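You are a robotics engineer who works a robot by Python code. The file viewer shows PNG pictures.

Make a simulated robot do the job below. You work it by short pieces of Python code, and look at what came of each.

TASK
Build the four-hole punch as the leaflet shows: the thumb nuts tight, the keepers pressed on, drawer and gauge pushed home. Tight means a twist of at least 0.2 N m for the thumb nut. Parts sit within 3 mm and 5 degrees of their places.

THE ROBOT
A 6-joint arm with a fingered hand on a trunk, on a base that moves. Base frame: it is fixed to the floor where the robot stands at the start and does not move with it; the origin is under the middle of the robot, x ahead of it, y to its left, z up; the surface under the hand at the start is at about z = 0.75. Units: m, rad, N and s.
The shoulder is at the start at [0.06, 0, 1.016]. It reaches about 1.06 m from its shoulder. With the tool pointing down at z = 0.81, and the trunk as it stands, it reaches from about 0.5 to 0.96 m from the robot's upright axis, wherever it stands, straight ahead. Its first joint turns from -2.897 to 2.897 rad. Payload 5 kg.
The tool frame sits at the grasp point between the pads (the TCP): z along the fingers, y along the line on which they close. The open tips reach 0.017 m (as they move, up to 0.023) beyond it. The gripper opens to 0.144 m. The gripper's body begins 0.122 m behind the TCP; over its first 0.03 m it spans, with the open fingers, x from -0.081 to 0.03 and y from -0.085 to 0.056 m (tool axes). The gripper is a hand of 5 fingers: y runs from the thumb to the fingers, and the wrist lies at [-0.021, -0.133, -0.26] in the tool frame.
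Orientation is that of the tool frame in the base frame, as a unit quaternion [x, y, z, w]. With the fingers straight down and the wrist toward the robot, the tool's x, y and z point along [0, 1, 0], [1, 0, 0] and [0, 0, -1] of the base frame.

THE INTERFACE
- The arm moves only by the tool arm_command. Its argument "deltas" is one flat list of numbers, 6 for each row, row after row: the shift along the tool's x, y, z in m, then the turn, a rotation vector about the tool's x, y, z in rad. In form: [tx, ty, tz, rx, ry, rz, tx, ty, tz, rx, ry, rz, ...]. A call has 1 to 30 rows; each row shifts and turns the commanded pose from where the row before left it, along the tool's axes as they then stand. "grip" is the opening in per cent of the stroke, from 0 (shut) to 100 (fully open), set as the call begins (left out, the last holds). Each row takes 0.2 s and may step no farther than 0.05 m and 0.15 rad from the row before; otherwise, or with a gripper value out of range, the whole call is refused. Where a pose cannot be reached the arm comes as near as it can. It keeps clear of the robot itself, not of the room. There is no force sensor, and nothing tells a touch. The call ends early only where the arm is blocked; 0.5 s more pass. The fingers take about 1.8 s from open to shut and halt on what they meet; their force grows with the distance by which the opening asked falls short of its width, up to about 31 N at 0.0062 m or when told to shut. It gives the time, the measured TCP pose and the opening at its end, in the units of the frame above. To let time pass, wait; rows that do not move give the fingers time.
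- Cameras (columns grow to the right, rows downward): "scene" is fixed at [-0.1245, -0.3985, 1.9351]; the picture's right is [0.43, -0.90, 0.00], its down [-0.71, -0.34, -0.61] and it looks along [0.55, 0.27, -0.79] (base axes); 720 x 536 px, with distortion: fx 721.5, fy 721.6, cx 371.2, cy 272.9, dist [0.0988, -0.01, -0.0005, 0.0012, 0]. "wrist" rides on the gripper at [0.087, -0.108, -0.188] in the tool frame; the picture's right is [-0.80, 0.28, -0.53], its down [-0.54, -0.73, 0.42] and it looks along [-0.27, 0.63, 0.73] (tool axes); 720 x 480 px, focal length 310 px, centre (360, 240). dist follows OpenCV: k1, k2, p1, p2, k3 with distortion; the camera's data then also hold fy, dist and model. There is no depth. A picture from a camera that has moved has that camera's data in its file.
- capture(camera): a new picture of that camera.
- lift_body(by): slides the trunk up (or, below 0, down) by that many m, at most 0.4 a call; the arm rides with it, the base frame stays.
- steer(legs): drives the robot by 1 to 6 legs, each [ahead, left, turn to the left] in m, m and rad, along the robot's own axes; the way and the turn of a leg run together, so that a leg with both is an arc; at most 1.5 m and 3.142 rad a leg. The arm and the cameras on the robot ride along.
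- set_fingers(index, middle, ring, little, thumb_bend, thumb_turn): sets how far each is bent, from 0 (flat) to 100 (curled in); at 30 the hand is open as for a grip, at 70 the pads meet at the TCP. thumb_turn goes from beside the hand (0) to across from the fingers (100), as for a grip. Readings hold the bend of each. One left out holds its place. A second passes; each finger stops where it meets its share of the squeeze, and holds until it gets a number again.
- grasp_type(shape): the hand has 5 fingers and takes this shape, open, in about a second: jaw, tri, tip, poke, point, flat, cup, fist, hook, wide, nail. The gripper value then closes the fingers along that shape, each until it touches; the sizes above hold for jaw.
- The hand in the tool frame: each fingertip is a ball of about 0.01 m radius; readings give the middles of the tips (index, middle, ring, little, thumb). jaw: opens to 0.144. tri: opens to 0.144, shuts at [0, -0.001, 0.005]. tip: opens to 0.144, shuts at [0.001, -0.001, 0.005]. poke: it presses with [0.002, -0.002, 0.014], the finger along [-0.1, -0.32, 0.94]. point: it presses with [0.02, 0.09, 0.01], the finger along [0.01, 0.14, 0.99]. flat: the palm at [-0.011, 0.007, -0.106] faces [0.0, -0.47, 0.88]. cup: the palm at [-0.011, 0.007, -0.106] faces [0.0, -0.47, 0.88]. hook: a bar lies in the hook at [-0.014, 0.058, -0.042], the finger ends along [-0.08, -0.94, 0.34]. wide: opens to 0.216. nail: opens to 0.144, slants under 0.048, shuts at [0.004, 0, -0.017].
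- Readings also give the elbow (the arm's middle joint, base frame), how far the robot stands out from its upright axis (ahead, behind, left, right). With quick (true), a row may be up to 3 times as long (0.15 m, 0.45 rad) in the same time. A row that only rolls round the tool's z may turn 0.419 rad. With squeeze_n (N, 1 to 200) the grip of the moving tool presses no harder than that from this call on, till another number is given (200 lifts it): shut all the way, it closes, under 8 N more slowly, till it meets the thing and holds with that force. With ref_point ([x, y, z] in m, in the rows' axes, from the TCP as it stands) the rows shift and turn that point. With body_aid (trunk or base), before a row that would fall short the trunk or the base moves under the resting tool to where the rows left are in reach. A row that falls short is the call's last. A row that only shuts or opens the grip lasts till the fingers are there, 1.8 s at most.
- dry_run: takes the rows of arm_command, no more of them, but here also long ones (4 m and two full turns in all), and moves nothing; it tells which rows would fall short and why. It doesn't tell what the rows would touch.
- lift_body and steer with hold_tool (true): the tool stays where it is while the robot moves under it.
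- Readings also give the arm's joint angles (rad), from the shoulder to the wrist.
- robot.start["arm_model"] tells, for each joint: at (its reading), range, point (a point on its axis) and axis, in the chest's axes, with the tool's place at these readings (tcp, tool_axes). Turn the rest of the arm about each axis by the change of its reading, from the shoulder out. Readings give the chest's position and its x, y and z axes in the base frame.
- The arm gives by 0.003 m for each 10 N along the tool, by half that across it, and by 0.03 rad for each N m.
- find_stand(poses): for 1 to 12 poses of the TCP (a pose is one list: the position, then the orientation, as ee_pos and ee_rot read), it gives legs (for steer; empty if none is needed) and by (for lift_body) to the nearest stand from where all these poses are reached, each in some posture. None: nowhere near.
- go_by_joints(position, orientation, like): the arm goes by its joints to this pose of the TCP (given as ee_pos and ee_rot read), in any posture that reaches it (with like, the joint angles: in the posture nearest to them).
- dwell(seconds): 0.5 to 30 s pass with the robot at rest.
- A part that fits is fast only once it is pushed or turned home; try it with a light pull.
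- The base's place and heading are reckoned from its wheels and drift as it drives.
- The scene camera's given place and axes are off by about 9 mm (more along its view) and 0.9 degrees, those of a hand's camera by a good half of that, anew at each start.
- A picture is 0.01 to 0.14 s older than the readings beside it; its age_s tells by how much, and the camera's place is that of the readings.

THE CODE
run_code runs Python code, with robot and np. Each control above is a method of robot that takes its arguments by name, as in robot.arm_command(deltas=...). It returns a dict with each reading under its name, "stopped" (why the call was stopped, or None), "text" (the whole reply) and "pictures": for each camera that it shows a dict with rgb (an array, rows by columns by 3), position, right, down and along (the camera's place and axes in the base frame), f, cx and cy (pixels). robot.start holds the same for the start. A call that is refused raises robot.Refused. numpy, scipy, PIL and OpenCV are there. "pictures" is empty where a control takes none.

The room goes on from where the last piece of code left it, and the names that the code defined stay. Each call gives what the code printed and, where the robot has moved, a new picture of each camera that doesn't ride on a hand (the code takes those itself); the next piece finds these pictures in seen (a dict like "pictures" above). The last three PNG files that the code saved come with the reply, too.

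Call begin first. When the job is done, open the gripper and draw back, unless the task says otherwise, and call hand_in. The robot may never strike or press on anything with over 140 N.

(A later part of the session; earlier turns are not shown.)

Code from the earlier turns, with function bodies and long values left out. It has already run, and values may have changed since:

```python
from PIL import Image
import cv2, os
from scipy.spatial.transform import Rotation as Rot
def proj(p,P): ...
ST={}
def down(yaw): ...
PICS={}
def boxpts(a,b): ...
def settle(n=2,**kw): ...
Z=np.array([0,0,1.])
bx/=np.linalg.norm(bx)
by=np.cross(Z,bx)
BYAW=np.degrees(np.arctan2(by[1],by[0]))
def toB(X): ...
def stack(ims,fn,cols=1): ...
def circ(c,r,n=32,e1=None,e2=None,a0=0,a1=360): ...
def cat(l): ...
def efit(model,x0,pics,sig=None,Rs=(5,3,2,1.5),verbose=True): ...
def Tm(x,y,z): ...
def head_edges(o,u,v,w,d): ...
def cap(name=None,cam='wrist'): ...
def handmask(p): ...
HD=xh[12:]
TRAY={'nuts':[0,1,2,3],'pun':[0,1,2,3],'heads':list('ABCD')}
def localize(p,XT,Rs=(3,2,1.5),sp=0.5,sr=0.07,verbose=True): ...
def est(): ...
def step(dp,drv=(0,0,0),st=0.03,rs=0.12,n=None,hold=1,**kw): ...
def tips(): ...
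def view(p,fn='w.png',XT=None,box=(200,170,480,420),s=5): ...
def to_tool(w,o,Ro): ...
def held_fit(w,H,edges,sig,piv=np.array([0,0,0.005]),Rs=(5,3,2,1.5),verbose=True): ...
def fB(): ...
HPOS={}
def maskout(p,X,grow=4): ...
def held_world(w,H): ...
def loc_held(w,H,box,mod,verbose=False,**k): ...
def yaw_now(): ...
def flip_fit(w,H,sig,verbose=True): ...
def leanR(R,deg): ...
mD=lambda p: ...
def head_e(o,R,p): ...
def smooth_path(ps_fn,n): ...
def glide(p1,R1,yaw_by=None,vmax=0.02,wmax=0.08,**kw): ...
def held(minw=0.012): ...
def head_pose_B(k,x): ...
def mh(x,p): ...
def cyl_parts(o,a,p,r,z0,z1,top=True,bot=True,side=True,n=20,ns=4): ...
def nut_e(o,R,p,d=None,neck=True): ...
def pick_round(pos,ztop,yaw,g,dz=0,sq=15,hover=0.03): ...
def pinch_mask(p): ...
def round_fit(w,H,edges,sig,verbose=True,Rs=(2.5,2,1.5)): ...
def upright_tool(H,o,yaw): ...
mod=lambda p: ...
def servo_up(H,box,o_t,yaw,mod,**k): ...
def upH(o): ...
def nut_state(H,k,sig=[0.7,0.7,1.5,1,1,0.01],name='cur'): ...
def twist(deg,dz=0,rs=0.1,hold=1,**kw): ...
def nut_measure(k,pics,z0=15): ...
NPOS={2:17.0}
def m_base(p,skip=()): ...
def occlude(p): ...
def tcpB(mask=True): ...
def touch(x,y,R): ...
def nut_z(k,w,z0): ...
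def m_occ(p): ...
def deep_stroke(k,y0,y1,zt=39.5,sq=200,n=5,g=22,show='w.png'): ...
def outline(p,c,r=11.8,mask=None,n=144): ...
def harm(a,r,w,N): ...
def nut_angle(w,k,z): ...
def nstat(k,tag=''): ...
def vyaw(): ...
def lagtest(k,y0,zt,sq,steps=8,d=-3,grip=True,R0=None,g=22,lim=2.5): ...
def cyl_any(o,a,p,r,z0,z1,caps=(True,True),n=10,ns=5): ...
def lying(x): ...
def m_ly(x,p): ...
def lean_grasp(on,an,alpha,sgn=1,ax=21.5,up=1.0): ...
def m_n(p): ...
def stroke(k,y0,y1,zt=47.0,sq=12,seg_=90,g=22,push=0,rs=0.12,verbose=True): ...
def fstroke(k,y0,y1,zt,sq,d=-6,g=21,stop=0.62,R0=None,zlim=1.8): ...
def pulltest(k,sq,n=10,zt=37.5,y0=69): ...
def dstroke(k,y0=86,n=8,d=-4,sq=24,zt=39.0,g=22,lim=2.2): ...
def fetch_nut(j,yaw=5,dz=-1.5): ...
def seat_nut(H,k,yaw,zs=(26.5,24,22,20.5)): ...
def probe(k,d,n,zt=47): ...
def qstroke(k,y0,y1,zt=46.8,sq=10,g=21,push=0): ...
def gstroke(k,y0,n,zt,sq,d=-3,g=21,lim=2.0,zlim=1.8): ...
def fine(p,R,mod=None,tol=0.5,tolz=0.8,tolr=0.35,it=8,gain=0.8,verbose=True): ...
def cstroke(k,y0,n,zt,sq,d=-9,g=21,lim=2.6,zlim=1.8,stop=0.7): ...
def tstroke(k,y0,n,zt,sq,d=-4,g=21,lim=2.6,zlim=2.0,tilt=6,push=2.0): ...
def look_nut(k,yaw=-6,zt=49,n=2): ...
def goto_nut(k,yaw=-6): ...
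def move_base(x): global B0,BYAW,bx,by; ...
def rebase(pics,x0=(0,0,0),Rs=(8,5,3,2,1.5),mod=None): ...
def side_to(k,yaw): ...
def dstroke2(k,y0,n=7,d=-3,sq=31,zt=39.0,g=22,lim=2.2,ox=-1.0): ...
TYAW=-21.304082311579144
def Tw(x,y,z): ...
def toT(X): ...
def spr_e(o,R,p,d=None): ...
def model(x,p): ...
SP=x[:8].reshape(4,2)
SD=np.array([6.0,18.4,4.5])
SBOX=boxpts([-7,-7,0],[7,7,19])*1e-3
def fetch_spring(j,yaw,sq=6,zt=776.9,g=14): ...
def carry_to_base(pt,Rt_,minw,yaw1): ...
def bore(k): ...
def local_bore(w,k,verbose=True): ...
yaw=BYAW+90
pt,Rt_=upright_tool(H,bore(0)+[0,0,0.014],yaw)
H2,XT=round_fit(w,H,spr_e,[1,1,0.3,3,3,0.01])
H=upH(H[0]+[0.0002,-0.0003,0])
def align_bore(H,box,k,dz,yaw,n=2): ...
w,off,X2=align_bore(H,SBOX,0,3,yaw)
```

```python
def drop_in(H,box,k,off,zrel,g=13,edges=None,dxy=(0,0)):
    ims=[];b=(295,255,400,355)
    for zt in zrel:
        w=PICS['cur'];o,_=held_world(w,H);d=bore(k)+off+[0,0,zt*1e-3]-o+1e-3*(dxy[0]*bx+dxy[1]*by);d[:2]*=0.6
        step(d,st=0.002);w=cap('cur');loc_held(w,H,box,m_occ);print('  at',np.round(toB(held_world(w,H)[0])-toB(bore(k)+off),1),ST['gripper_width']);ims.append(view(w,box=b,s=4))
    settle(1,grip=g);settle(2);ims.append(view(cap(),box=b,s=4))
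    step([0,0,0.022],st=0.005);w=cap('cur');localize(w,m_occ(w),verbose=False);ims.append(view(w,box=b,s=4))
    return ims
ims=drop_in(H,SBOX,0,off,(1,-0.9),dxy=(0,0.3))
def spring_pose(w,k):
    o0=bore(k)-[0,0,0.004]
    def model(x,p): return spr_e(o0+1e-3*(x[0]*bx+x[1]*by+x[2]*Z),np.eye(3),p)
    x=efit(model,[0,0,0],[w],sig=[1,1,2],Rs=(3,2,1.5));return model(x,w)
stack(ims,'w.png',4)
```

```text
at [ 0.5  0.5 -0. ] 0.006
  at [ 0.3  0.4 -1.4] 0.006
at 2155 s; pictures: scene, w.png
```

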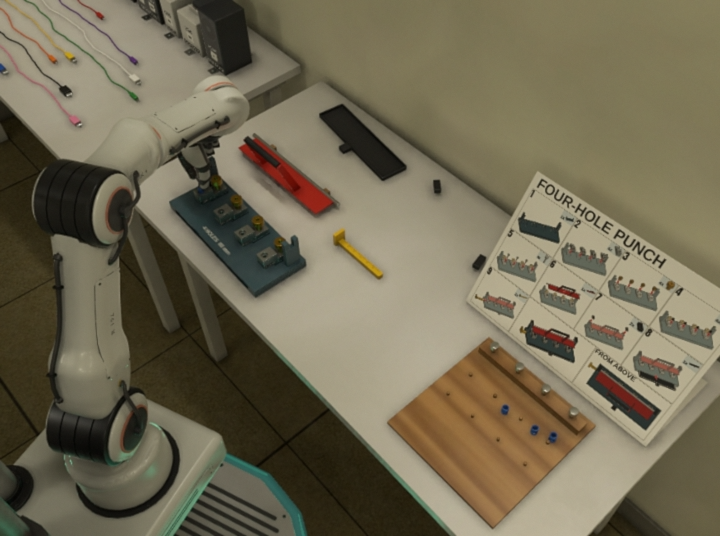

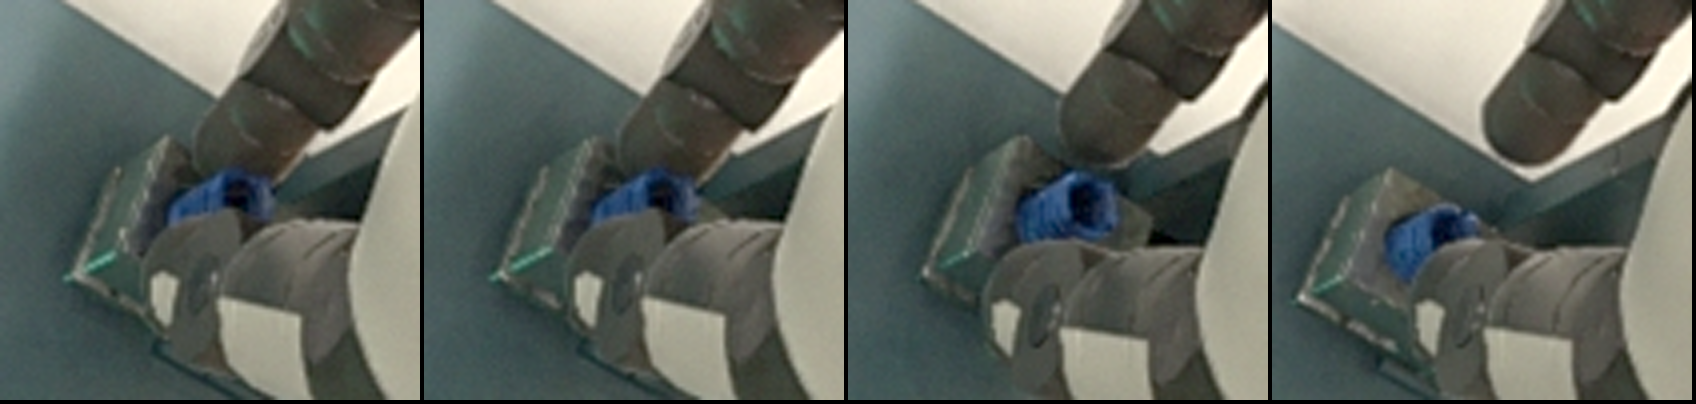

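```python
step([0,0,0.02]);glide(fB()(-95,35,90),down(BYAW+75));w1=cap('v1');localize(w1,m_occ(w1),verbose=False)
glide(fB()(-60,10,90),down(BYAW),yaw_by=-75,wmax=0.12);w2=cap('v2');localize(w2,m_occ(w2),verbose=False)
def spring_fit(ws,k):
    o0=fB()(-120+80*k,0,23.5)
    def model(x,p):
        R=Rot.from_rotvec(np.radians(x[3]*bx+x[4]*by)).as_matrix();o=o0+1e-3*(x[0]*bx+x[1]*by+x[2]*Z);a=R[:,2]
        return cat(cyl_parts(o,a,p,SD[0],6,SD[1],bot=False,n=20)+[circ(o+a*SD[1]*1e-3,SD[2]*1e-3,12,R[:,0],R[:,1])])
    x=efit(model,[0,0,0,0,0],ws,sig=[1.5,1.5,3,5,5],Rs=(3,2,1.5));ims=[]
    for w in ws:
        c=proj(w,fB()(-120+80*k,0,32)[None])[0].astype(int);ims.append(view(w,XT=model(x,w),box=(c[0]-40,c[1]-40,c[0]+40,c[1]+40),s=8))
    return x,ims
x,ims=spring_fit([w1,w2],0);stack(ims,'w.png',2)
```

```text
[ 0.24 -0.5   0.83 -2.34  1.1 ] sd [0.37 0.52 0.26 1.64 1.2 ] n 80 med 0.31
at 2161 s; pictures: scene, w.png
```

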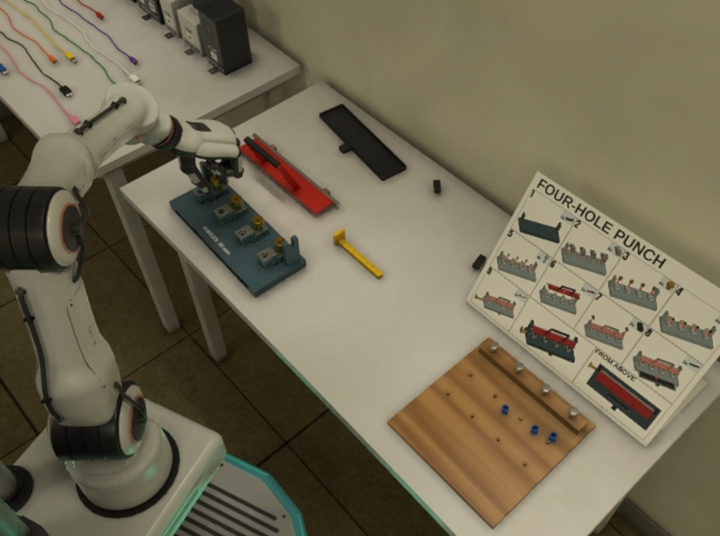

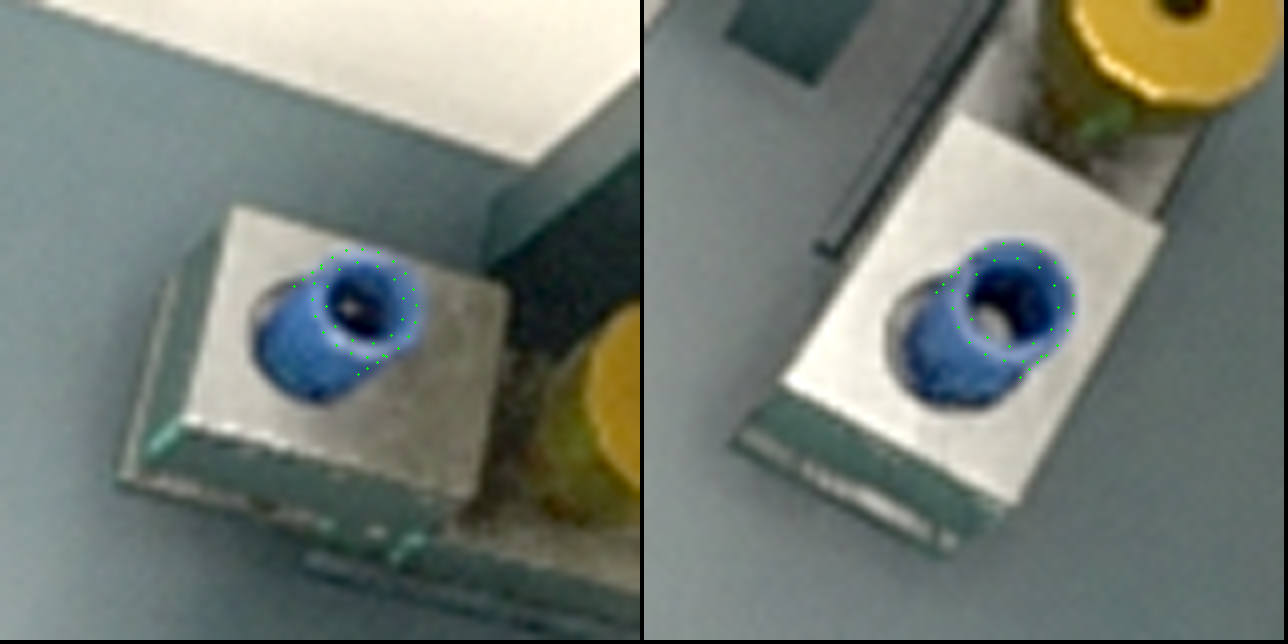

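```python
SD=np.array([6.3,18.4,4.4])
SPOS={0:1}
def occlude(p):
    for k,z in NPOS.items(): maskout(p,fB()(-120+80*k,41,z)+boxpts([-12,-12,-4],[12,12,28])*1e-3,2)
    for k,h in SPOS.items(): maskout(p,fB()(-120+80*k,0,27)+boxpts([-7,-7,0],[7,7,16 if h==1 else 28])*1e-3,1)
def place_spring(H,k):
    yaw=BYAW+90
    pt,Rt_=upright_tool(H,bore(k)+[0,0,0.014],yaw);carry_to_base(pt,Rt_,0.003,yaw)
    w=cap('cur');loc_held(w,H,SBOX,m_occ)
    H2,XT=round_fit(w,H,spr_e,[1,1,0.3,3,3,0.01]);ft=np.array(ST['fingertips'])*1e3
    print('H',np.round(H[0]*1e3,1),np.round(H2[0]*1e3,1),np.round(np.degrees(H2[1][:2,2]),1),'fingers',(ft[0,0]+ft[4,0])/2,(ft[0,1]+ft[4,1]+2)/2)
    assert np.abs(np.degrees(H2[1][:2,2])).max()<7
    H=upH(0.5*(H[0]+H2[0])+[0.0004,-0.0005,0])
    w,off,X2=align_bore(H,SBOX,k,3,yaw)
    im0=view(w,XT=cat([spr_e(*held_world(w,H),w),X2]),box=(295,255,400,355),s=4)
    ims=drop_in(H,SBOX,k,off,(1,-0.9));SPOS[k]=1
    step([0,0,0.02]);glide(fB()(-95+80*k,35,95),down(BYAW+75));w1=cap('v1');localize(w1,m_occ(w1),verbose=False)
    glide(fB()(-60+80*k,10,95),down(BYAW),yaw_by=-75,wmax=0.12);w2=cap('v2');localize(w2,m_occ(w2),verbose=False)
    x,im2=spring_fit([w1,w2],k);stack([im0]+ims,'a.png',5);stack(im2,'b.png',2)
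H=fetch_spring(0,TYAW)
```

```text
travel n 19 ikerr 0.0000 dq 0.20 minq5 0.59 leaf 0.128 [-1.   1.8 -0.6]
fine 2 err [0.4  0.45 0.02] [ 0.12 -0.08 -0.16] vis-est [-1.1  0.4 -0.1] t 2169.3
fine 5 err [-0.06  0.45  0.26] [-0.12 -0.23 -0.14] vis-est [-1.9  0.7 -0.7] t 2173.2
w 0.0046 [[1.5, 13.0, 5.5], [-12.0, -4.4, -81.4], [0.0, -16.1, 4.1]]
before [-0.3851  0.1269 19.3636] [-1.4179  0.1994 19.3656] after [-2.1303  0.3604 19.252 ] [ 3.02   -1.8747] 0.0046 [[1.5, 13.0, 5.5], [-11.8, -2.9, -83.0], [0.0, -16.1, 4.1]]
at 2177 s; pictures: scene, w.png
```

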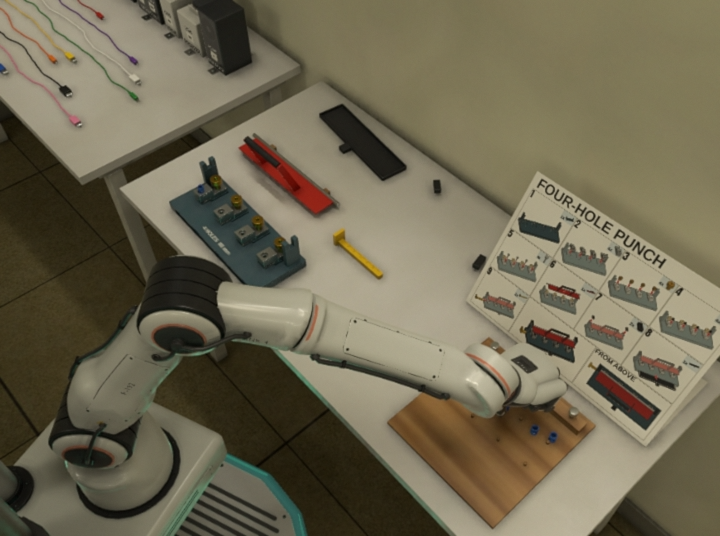

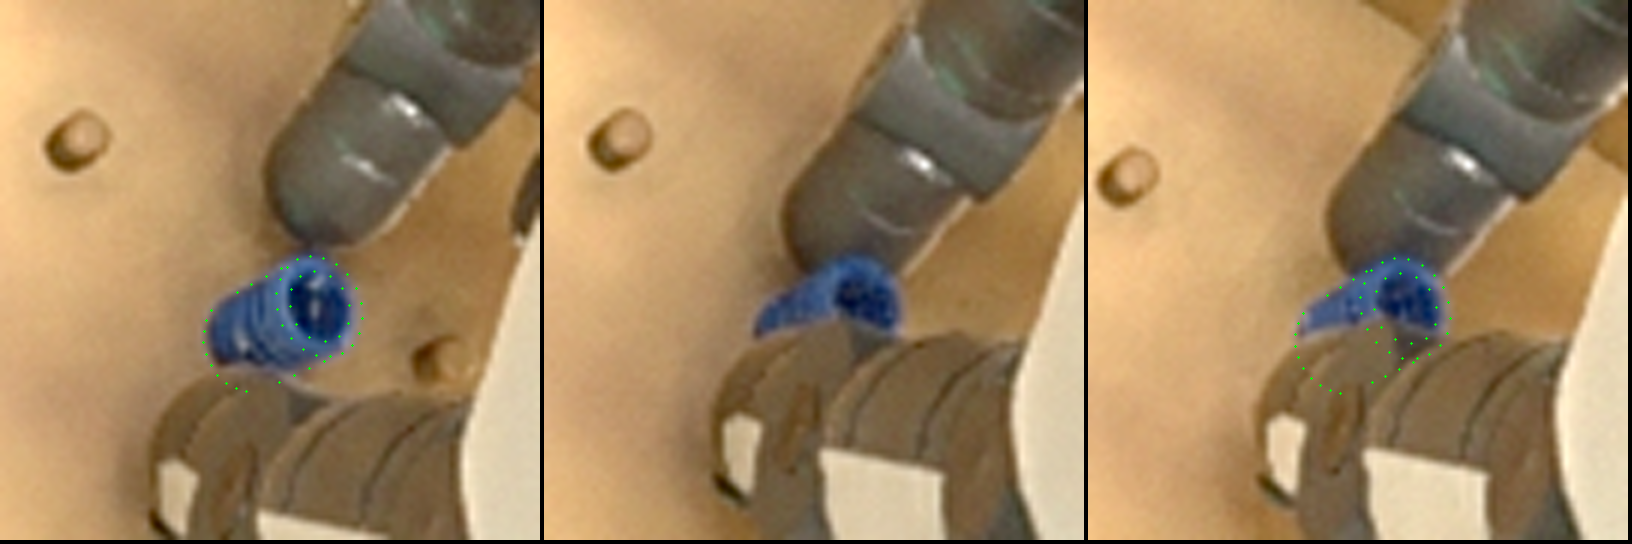

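```python
SD=np.array([6.15,18.4,4.4])
place_spring(H,1)
```

```text
[-0.08 -0.05 -0.   -0.67  2.05 -0.  ] sd [0.5  0.44 0.3  2.34 2.03 0.01] n 8 med 0.26
H [-2.1  0.4 19.3] [-1.7  0.5 19.3] [ 1.  -2.5] fingers 1.5499999999999998 0.25
servo 5 err B [ 0.88 -0.03  0.11] [-0.16  0.01  0.05] t 2198.9
[-0.65  1.14  0.  ] sd [0.64 0.16 0.05] n 9 med 0.10
servo 5 err B [-0.91  0.36  0.03] [ 0.01 -0.09  0.02] t 2201.4
[0.25 1.13 0.  ] sd [0.24 0.15 0.05] n 15 med 0.19
  at [0.3 0.1 0.6] 0.0077
  at [ 0.2  0.2 -1. ] 0.0076
numpy/_core/fromnumeric.py:3860: RuntimeWarning: Mean of empty slice.
  return _methods._mean(a, axis=axis, dtype=dtype,
numpy/_core/_methods.py:144: RuntimeWarning: invalid value encountered in scalar divide
  ret = ret.dtype.type(ret / rcount)
[0. 0. 0. 0. 0.] sd [1.5 1.5 3.  5.  5. ] n 0 med nan
at 2213 s; pictures: scene, w.png, b.png
```

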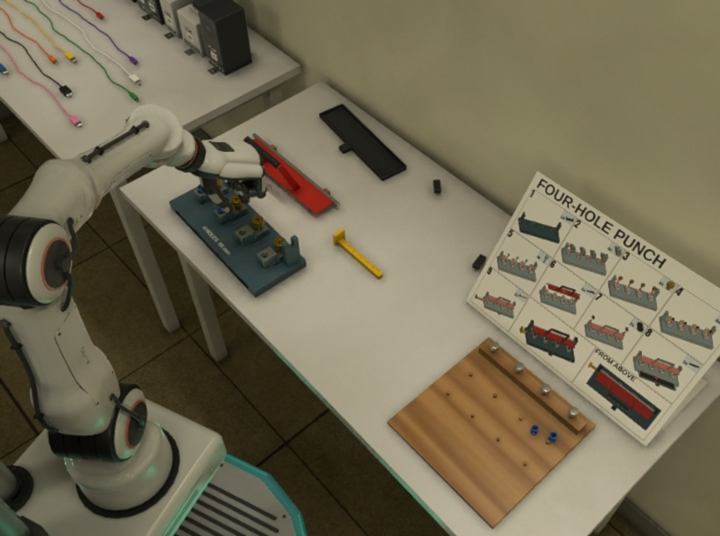

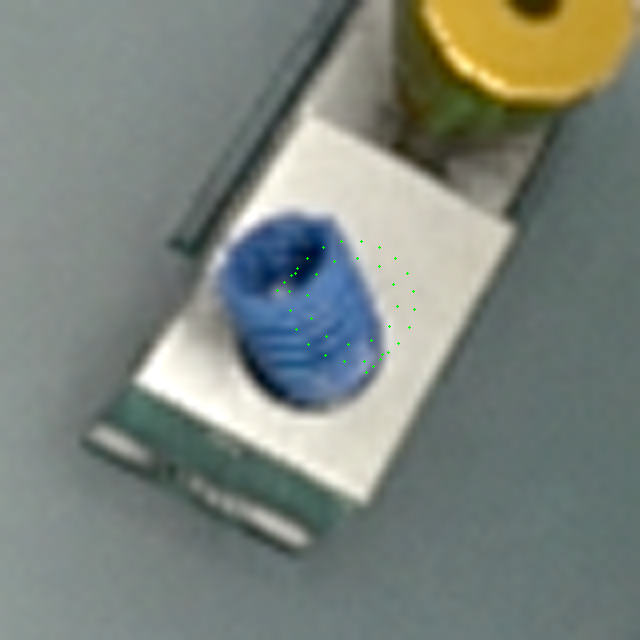

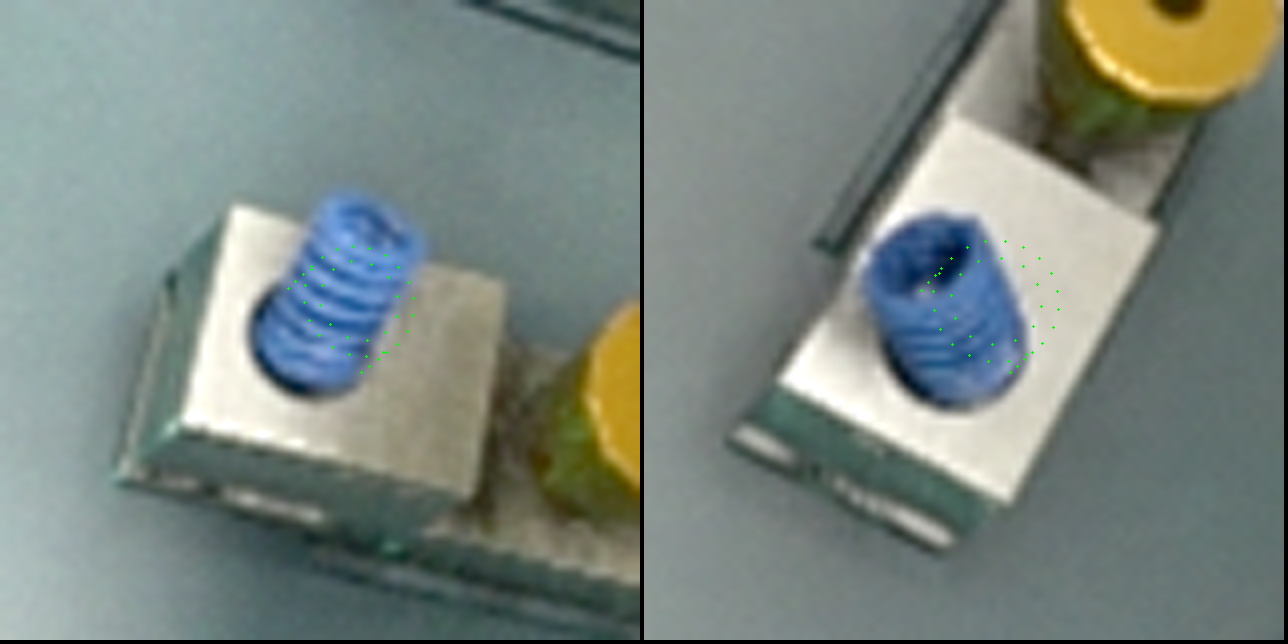

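```python
w1,w2=PICS['v1'],PICS['v2']
for w in (w1,w2): w['mask']=handmask(w)
def spring_fit(ws,k,x0=(0,0,0,0,0),sig=[1.5,1.5,3,5,5],Rs=(3,2,1.5)):
    o0=fB()(-120+80*k,0,24)
    for w in ws: w['mask']=handmask(w)
    def model(x,p):
        R=Rot.from_rotvec(np.radians(x[3]*bx+x[4]*by)).as_matrix();o=o0+1e-3*(x[0]*bx+x[1]*by+x[2]*Z);a=R[:,2]
        return cat(cyl_parts(o,a,p,SD[0],6,SD[1],bot=False,n=20)+[circ(o+a*SD[1]*1e-3,SD[2]*1e-3,12,R[:,0],R[:,1])])
    x=efit(model,x0,ws,sig=sig,Rs=Rs);ims=[]
    for w in ws:
        c=proj(w,fB()(-120+80*k,0,32)[None])[0].astype(int);ims.append(view(w,'x.png',XT=model(x,w),box=(c[0]-40,c[1]-40,c[0]+40,c[1]+40),s=8))
    return x,ims
im=Image.open('a.png');im.load()
x,ims=spring_fit([w1,w2],1,x0=(0.5,0,2.5,2,-25),sig=[3,3,3,10,10],Rs=(4,3,2,1.5));stack(ims,'w.png',2);im.save('a.png')
```

```text
[  2.02   0.06   0.84   1.34 -29.65] sd [0.35 0.39 0.33 1.28 1.21] n 78 med 0.29
at 2213 s; pictures: x.png, w.png
```

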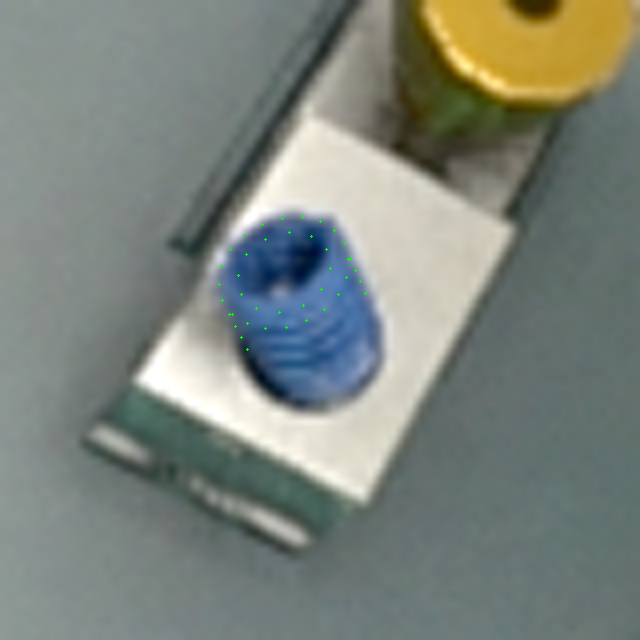

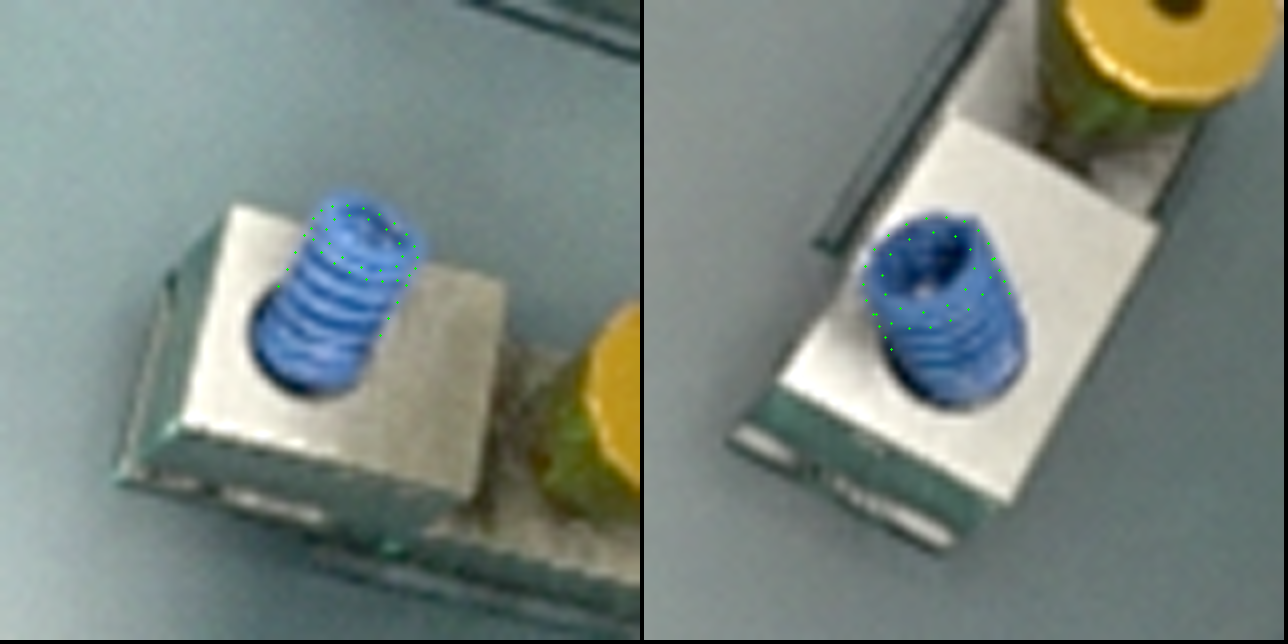

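```python
yaw=BYAW+90;settle(1,grip=20)
glide(fB()(-42,0,85),down(yaw),yaw_by=90,wmax=0.12)
fine(fB()(-42,0.1,62),down(yaw),m_occ,tol=0.6,tolz=1,it=5)
step([0,0,-0.012],st=0.004)
fine(fB()(-42,0.1,49),down(yaw),m_occ,tol=0.4,tolz=0.6,it=5)
b=(295,255,400,355);i0=view(PICS['cur'],'x.png',box=b,s=5)
step([0,0,-0.003],st=0.003);print(tcpB());i1=view(PICS['cur'],'x.png',box=b,s=5);print(tips());stack([i0,i1],'w.png',2)
```

```text
fine 2 err [-0.46  0.08  0.89] [0.26 0.06 0.04] vis-est [0.6 0.5 0.1] t 2219.5
fine 4 err [ 0.17 -0.21  0.36] [ 0.15  0.33 -0.49] vis-est [0.7 0.9 0.7] t 2222.6
[-41.813    0.1457  45.9043]
[[1.1, 23.0, 6.1], [-12.2, -5.0, -67.2], [0.1, -25.9, 4.2]]
at 2223 s; pictures: scene, x.png, w.png
```

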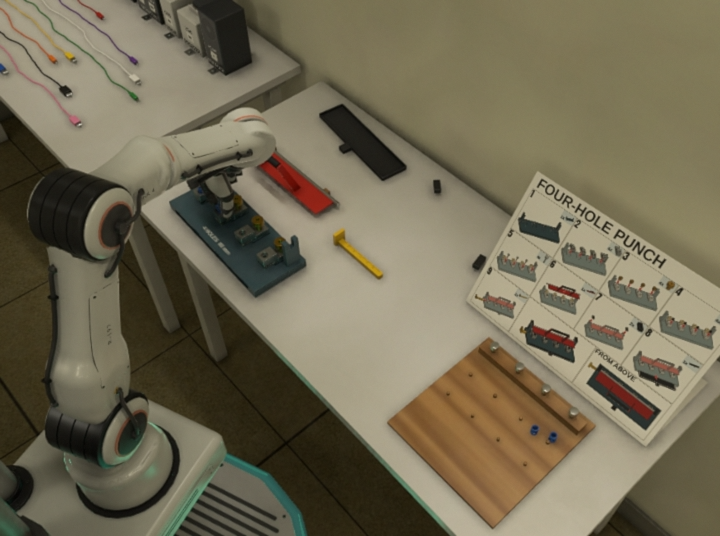

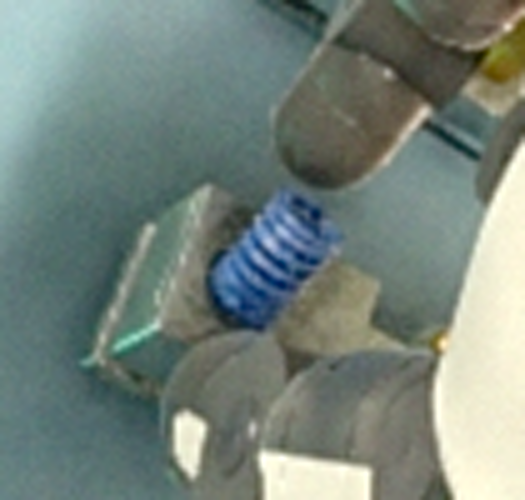

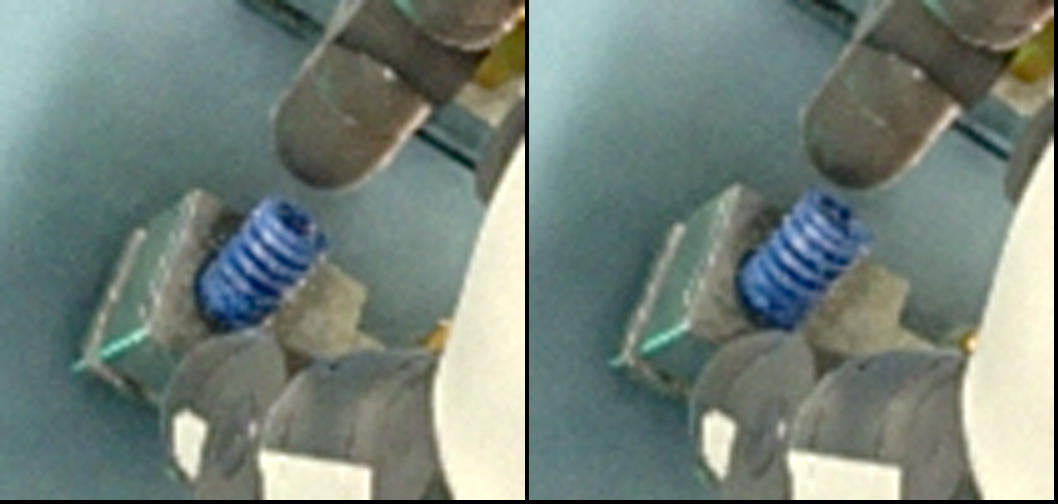

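```python
ims=[]
for g in (16.5,13.5,10.5):
    settle(2,grip=g,squeeze_n=4);ims.append(view(cap(),'x.png',box=b,s=5));print(ST['gripper_width'],tips())
stack(ims,'w.png',3)
```

```text
0.021 [[0.5, 21.9, 5.9], [-12.0, -5.6, -66.6], [0.1, -22.9, 3.6]]
0.0178 [[0.9, 20.6, 6.2], [-11.5, -4.6, -66.6], [0.5, -21.3, 5.6]]
0.0181 [[0.8, 13.7, 5.0], [-11.1, -5.7, -72.8], [0.1, -17.1, 3.2]]
at 2226 s; pictures: scene, x.png, w.png
```

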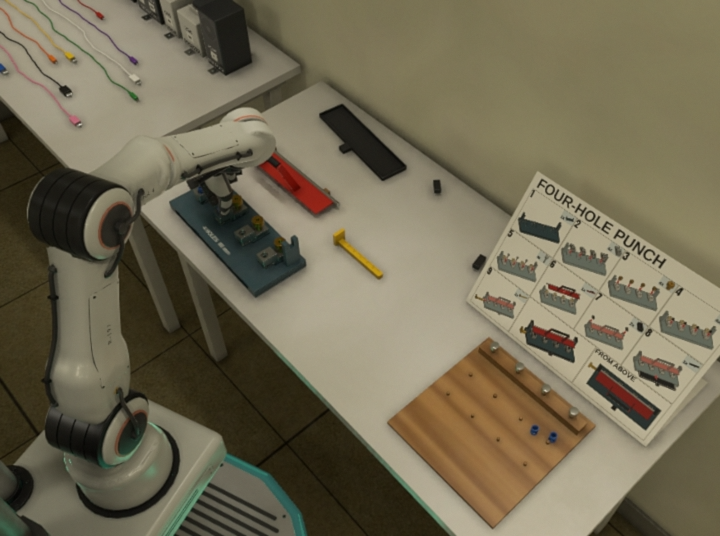

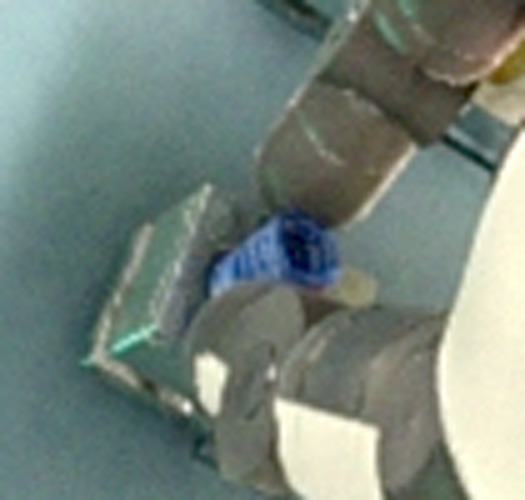

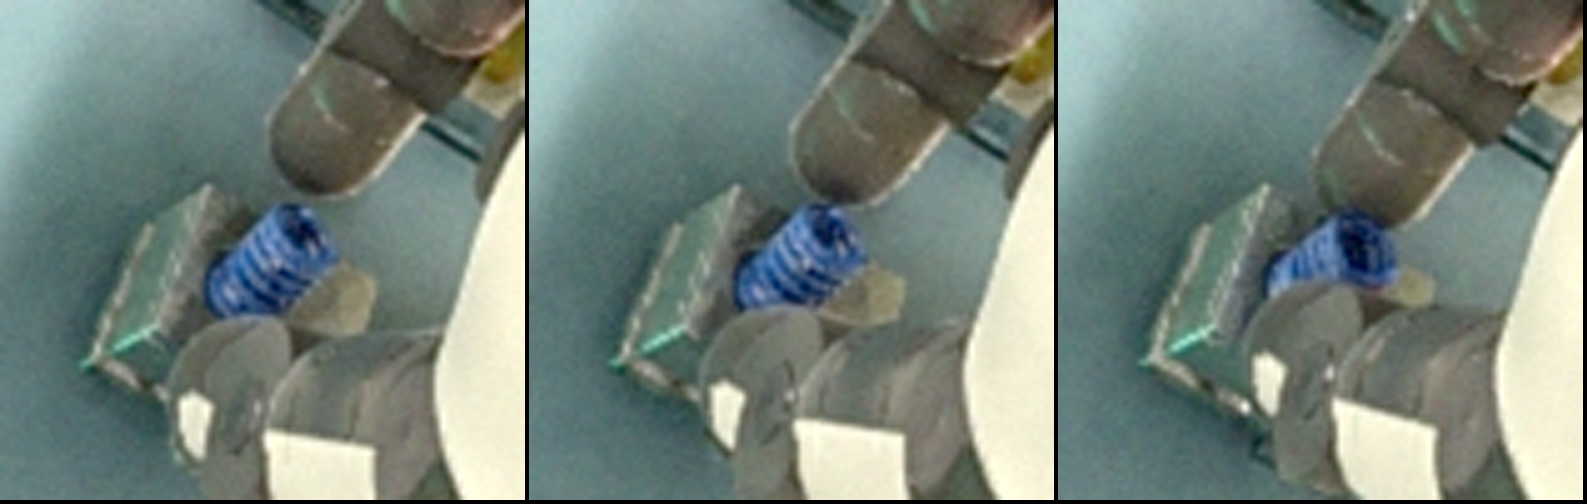

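```python
settle(2,grip=0,squeeze_n=5);i0=view(cap(),'x.png',box=b,s=5);print(ST['gripper_width'],tips())
step([0,0,0.005],st=0.0015);w=cap('cur');print(ST['gripper_width'],tips())
H0=upH([0,-0.0015,0.0195]);H2,XT=round_fit(w,H0,spr_e,[1.5,1,2,5,5,0.01],Rs=(3,2,1.5));print(H2[0]*1e3,np.degrees(H2[1][:2,2]))
i1=view(w,'x.png',box=b,s=5);i2=view(w,'x.png',XT=XT,box=b,s=5);stack([i0,i1,i2],'w.png',3)
```

```text
0.0135 [[1.6, 14.0, 5.0], [-12.0, -3.4, -80.0], [0.3, -15.5, 3.2]]
0.0132 [[1.6, 14.0, 5.0], [-12.6, -3.1, -81.6], [0.6, -15.9, 3.4]]
[-0.5  -0.2  -0.04 -0.66  3.88 -0.  ] sd [0.54 0.72 1.35 2.84 1.41 0.01] n 10 med 0.24
[ 0.4812 -1.5293 19.4444] [-3.8762 -0.6644]
at 2228 s; pictures: scene, x.png, w.png
```

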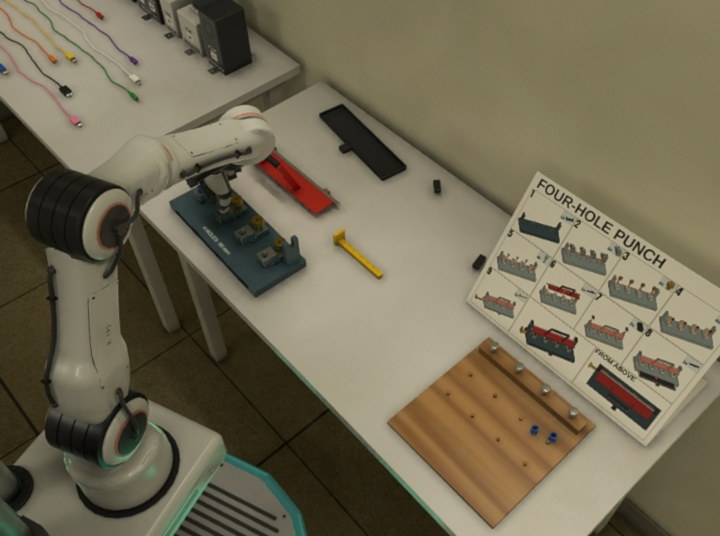

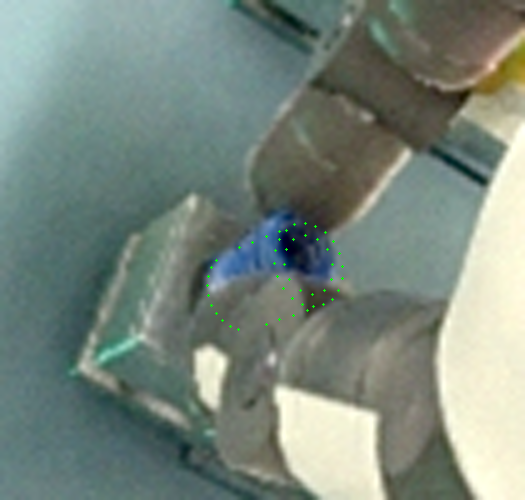

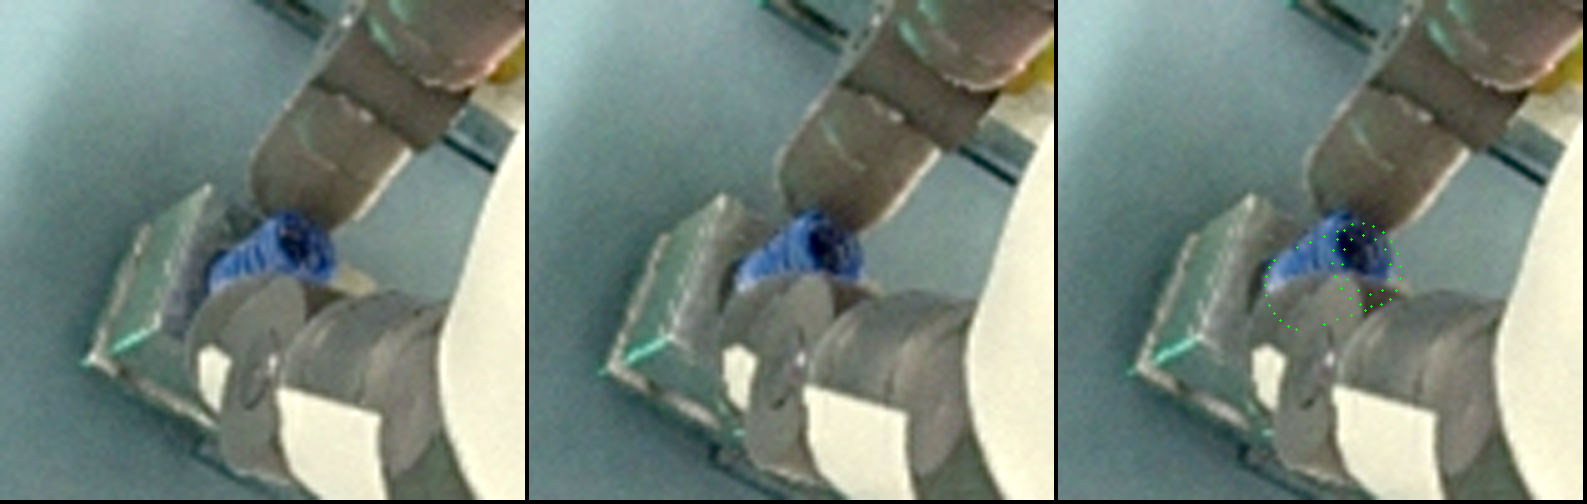

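```python
def blue_mask(w,grow=3):
    a=w['rgb'].astype(float);m=((a[...,2]-a[...,0])>28)&((a[...,2]-a[...,1])>20);m[:250]=0;m[345:]=0;m[:,:315]=0;m[:,385:]=0
    return m
def spring_hand_fit(w,H0,sig=[1.5,2,2,12,12,0.01],Rs=(3,2,1.5)):
    m=blue_mask(w);d=cv2.dilate(m.astype(np.uint8),np.ones((5,5),np.uint8))
    # cut off the rows next to the thumb
    for c in range(315,385):
        r=np.nonzero(m[:,c])[0]
        if len(r): d[r.max()-0:,c]=0
    m0=w['mask'];w['mask']=d;r=held_fit(w,H0,spr_e,sig,Rs=Rs);w['mask']=m0;return r
w=PICS['cur']
R0=Rot.from_rotvec([np.radians(12),0,0]).as_matrix()@np.diag([1.,-1,-1]);H0=(np.array([0.0005,-0.003,0.019]),R0)
H2,XT=spring_hand_fit(w,H0);print(H2[0]*1e3,np.degrees(H2[1][:2,2]),(H2[0]+H2[1][:,2]*0.0145)*1e3)
bb=(325,280,375,325);stack([view(w,'x.png',box=bb,s=14),view(w,'x.png',XT=XT,box=bb,s=14)],'w.png',2)
```

```text
[0. 0. 0. 0. 0. 0.] sd [ 1.5   2.    2.   12.   12.    0.01] n 0 med nan
[ 0.5 -3.  19. ] [ 0.     11.9125] [0.5    0.0147 4.8169]
at 2228 s; pictures: x.png, w.png
```

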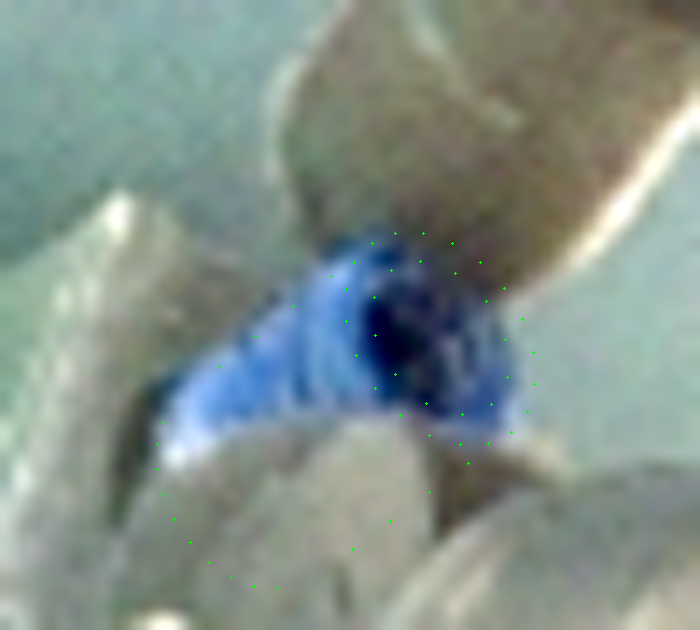

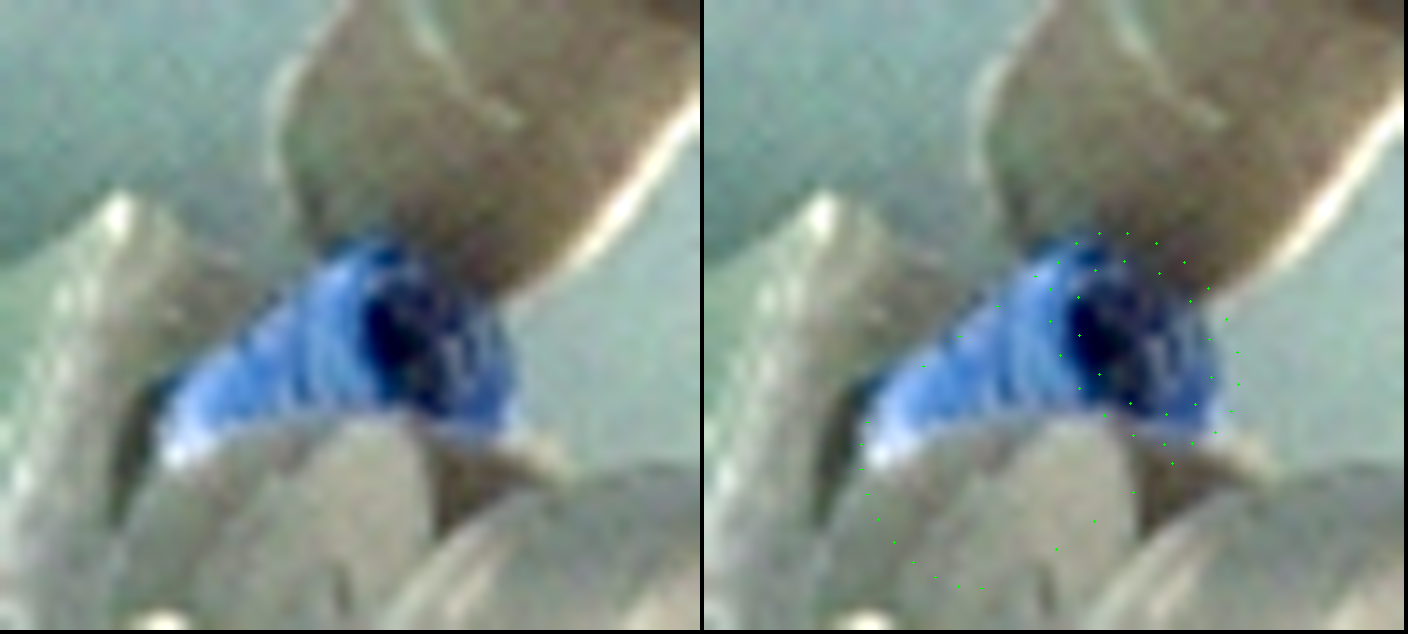

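```python
def blue_mask(w):
    a=cv2.GaussianBlur(w['rgb'].astype(np.float32),(0,0),0.6)+3;m=(a[...,2]/a[...,0]>1.45)&(a[...,2]/a[...,1]>1.2);m[:250]=0;m[345:]=0;m[:,:315]=0;m[:,385:]=0
    return m
m=blue_mask(w);print(m.sum());print(w['rgb'][305,345],w['rgb'][300,355],w['rgb'][290,360])
H2,XT=spring_hand_fit(w,(np.array([0.0,-0.0033,0.0205]),R0));print(H2[0]*1e3,np.degrees(H2[1][:2,2]),(H2[0]+H2[1][:,2]*0.016)*1e3)
stack([cv2.resize((m[280:325,325:375]*255).astype(np.uint8),None,fx=14,fy=14,interpolation=0)[...,None].repeat(3,2),view(w,'x.png',XT=XT,box=bb,s=14)],'w.png',2)
```

```text
223
[ 9 18 32] [4 5 9] [15 13 11]
[  0.16  -0.17   0.81 -12.39  -2.05   0.  ] sd [0.67 0.9  1.49 2.25 1.12 0.01] n 25 med 0.40
[-0.406  -0.0642 21.649 ] [ 2.0398 -0.3906] [ 0.1636 -0.1733  5.6595]
at 2228 s; pictures: x.png, w.png
```

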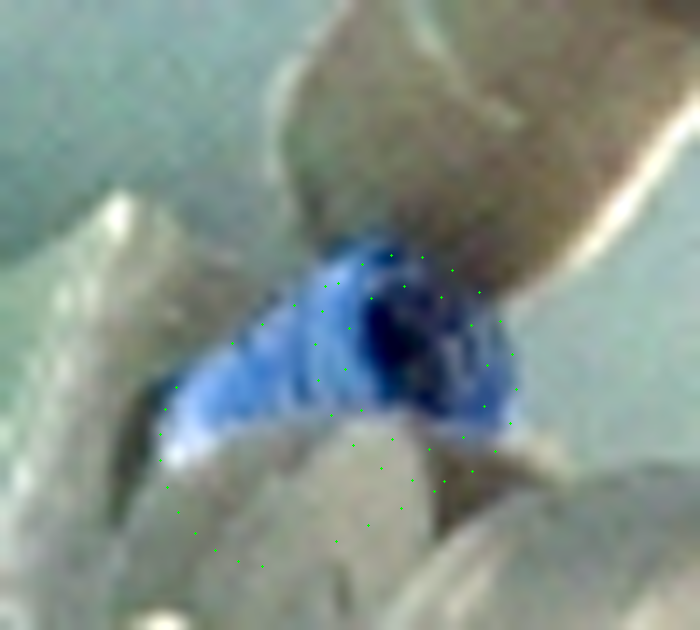

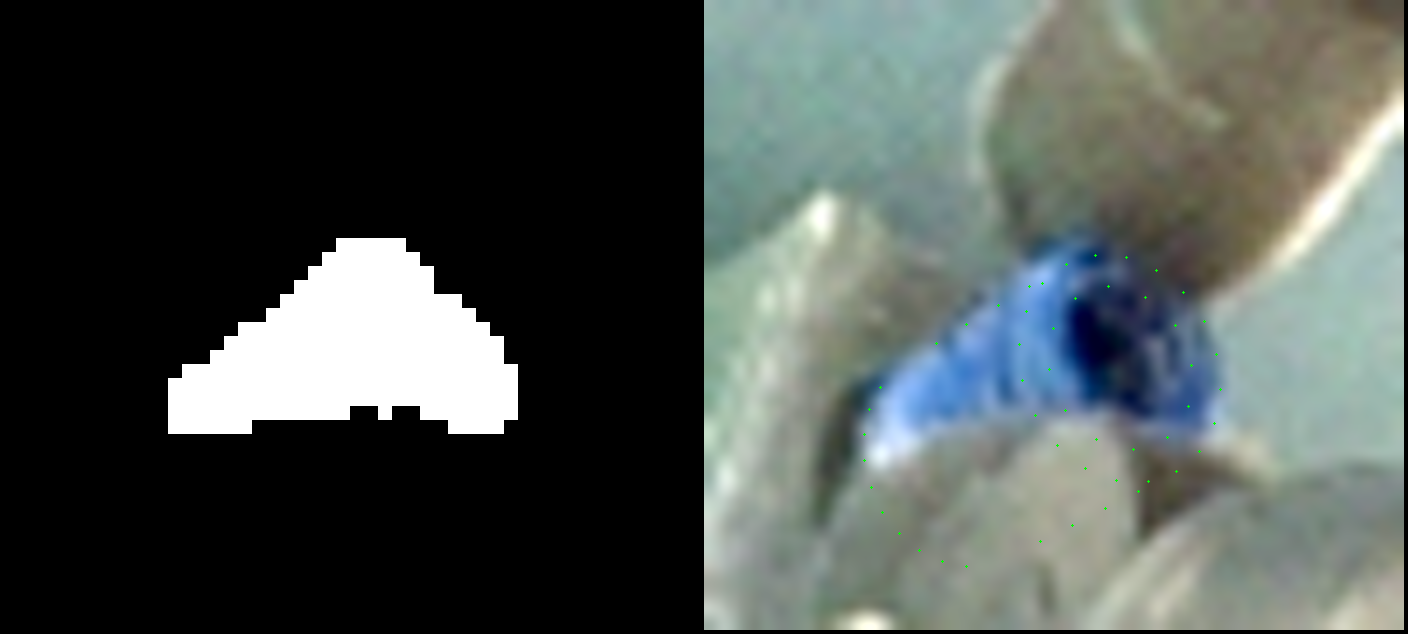

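```python
H=(np.array([-0.0003,-0.0018,0.0208]),Rot.from_rotvec([np.radians(6),0,0]).as_matrix()@np.diag([1.,-1,-1]))
off=fB()(-40,0.1,27.6)-bore(1)
w=servo_up(H,SBOX,bore(1)+off+[0,0,0.0025],yaw,m_occ,tol=0.3,tolz=0.7,it=8)
ims=[view(w,'x.png',XT=spr_e(*held_world(w,H),w),box=b,s=4)]
def lower_in(H,box,k,off,zrel):
    ims=[]
    for zt in zrel:
        w=PICS['cur'];o,_=held_world(w,H);d=bore(k)+off+[0,0,zt*1e-3]-o;d[:2]*=0.6
        step(d,st=0.002);w=cap('cur');loc_held(w,H,box,m_occ);print('  at',np.round(toB(held_world(w,H)[0])-toB(bore(k)+off),1),ST['gripper_width'],tips()[0],tips()[2]);ims.append(view(w,'x.png',box=b,s=4))
    return ims
ims+=lower_in(H,SBOX,1,off,(0.5,-1,-2.3));stack(ims,'w.png',4)
```

```text
servo 7 err B [ 0.46 -0.53  0.11] [ 0.31  0.27 -0.01] t 2231.4
  at [ 0.4 -0.2  1. ] 0.0132 [1.6, 14.0, 5.0] [0.6, -15.9, 3.4]
  at [-0.2  0.4 -0.9] 0.0132 [1.6, 14.0, 5.0] [0.6, -15.9, 3.4]
  at [-0.4  0.2 -1.8] 0.0132 [1.6, 14.0, 5.0] [0.6, -15.9, 3.4]
at 2233 s; pictures: scene, x.png, w.png
```

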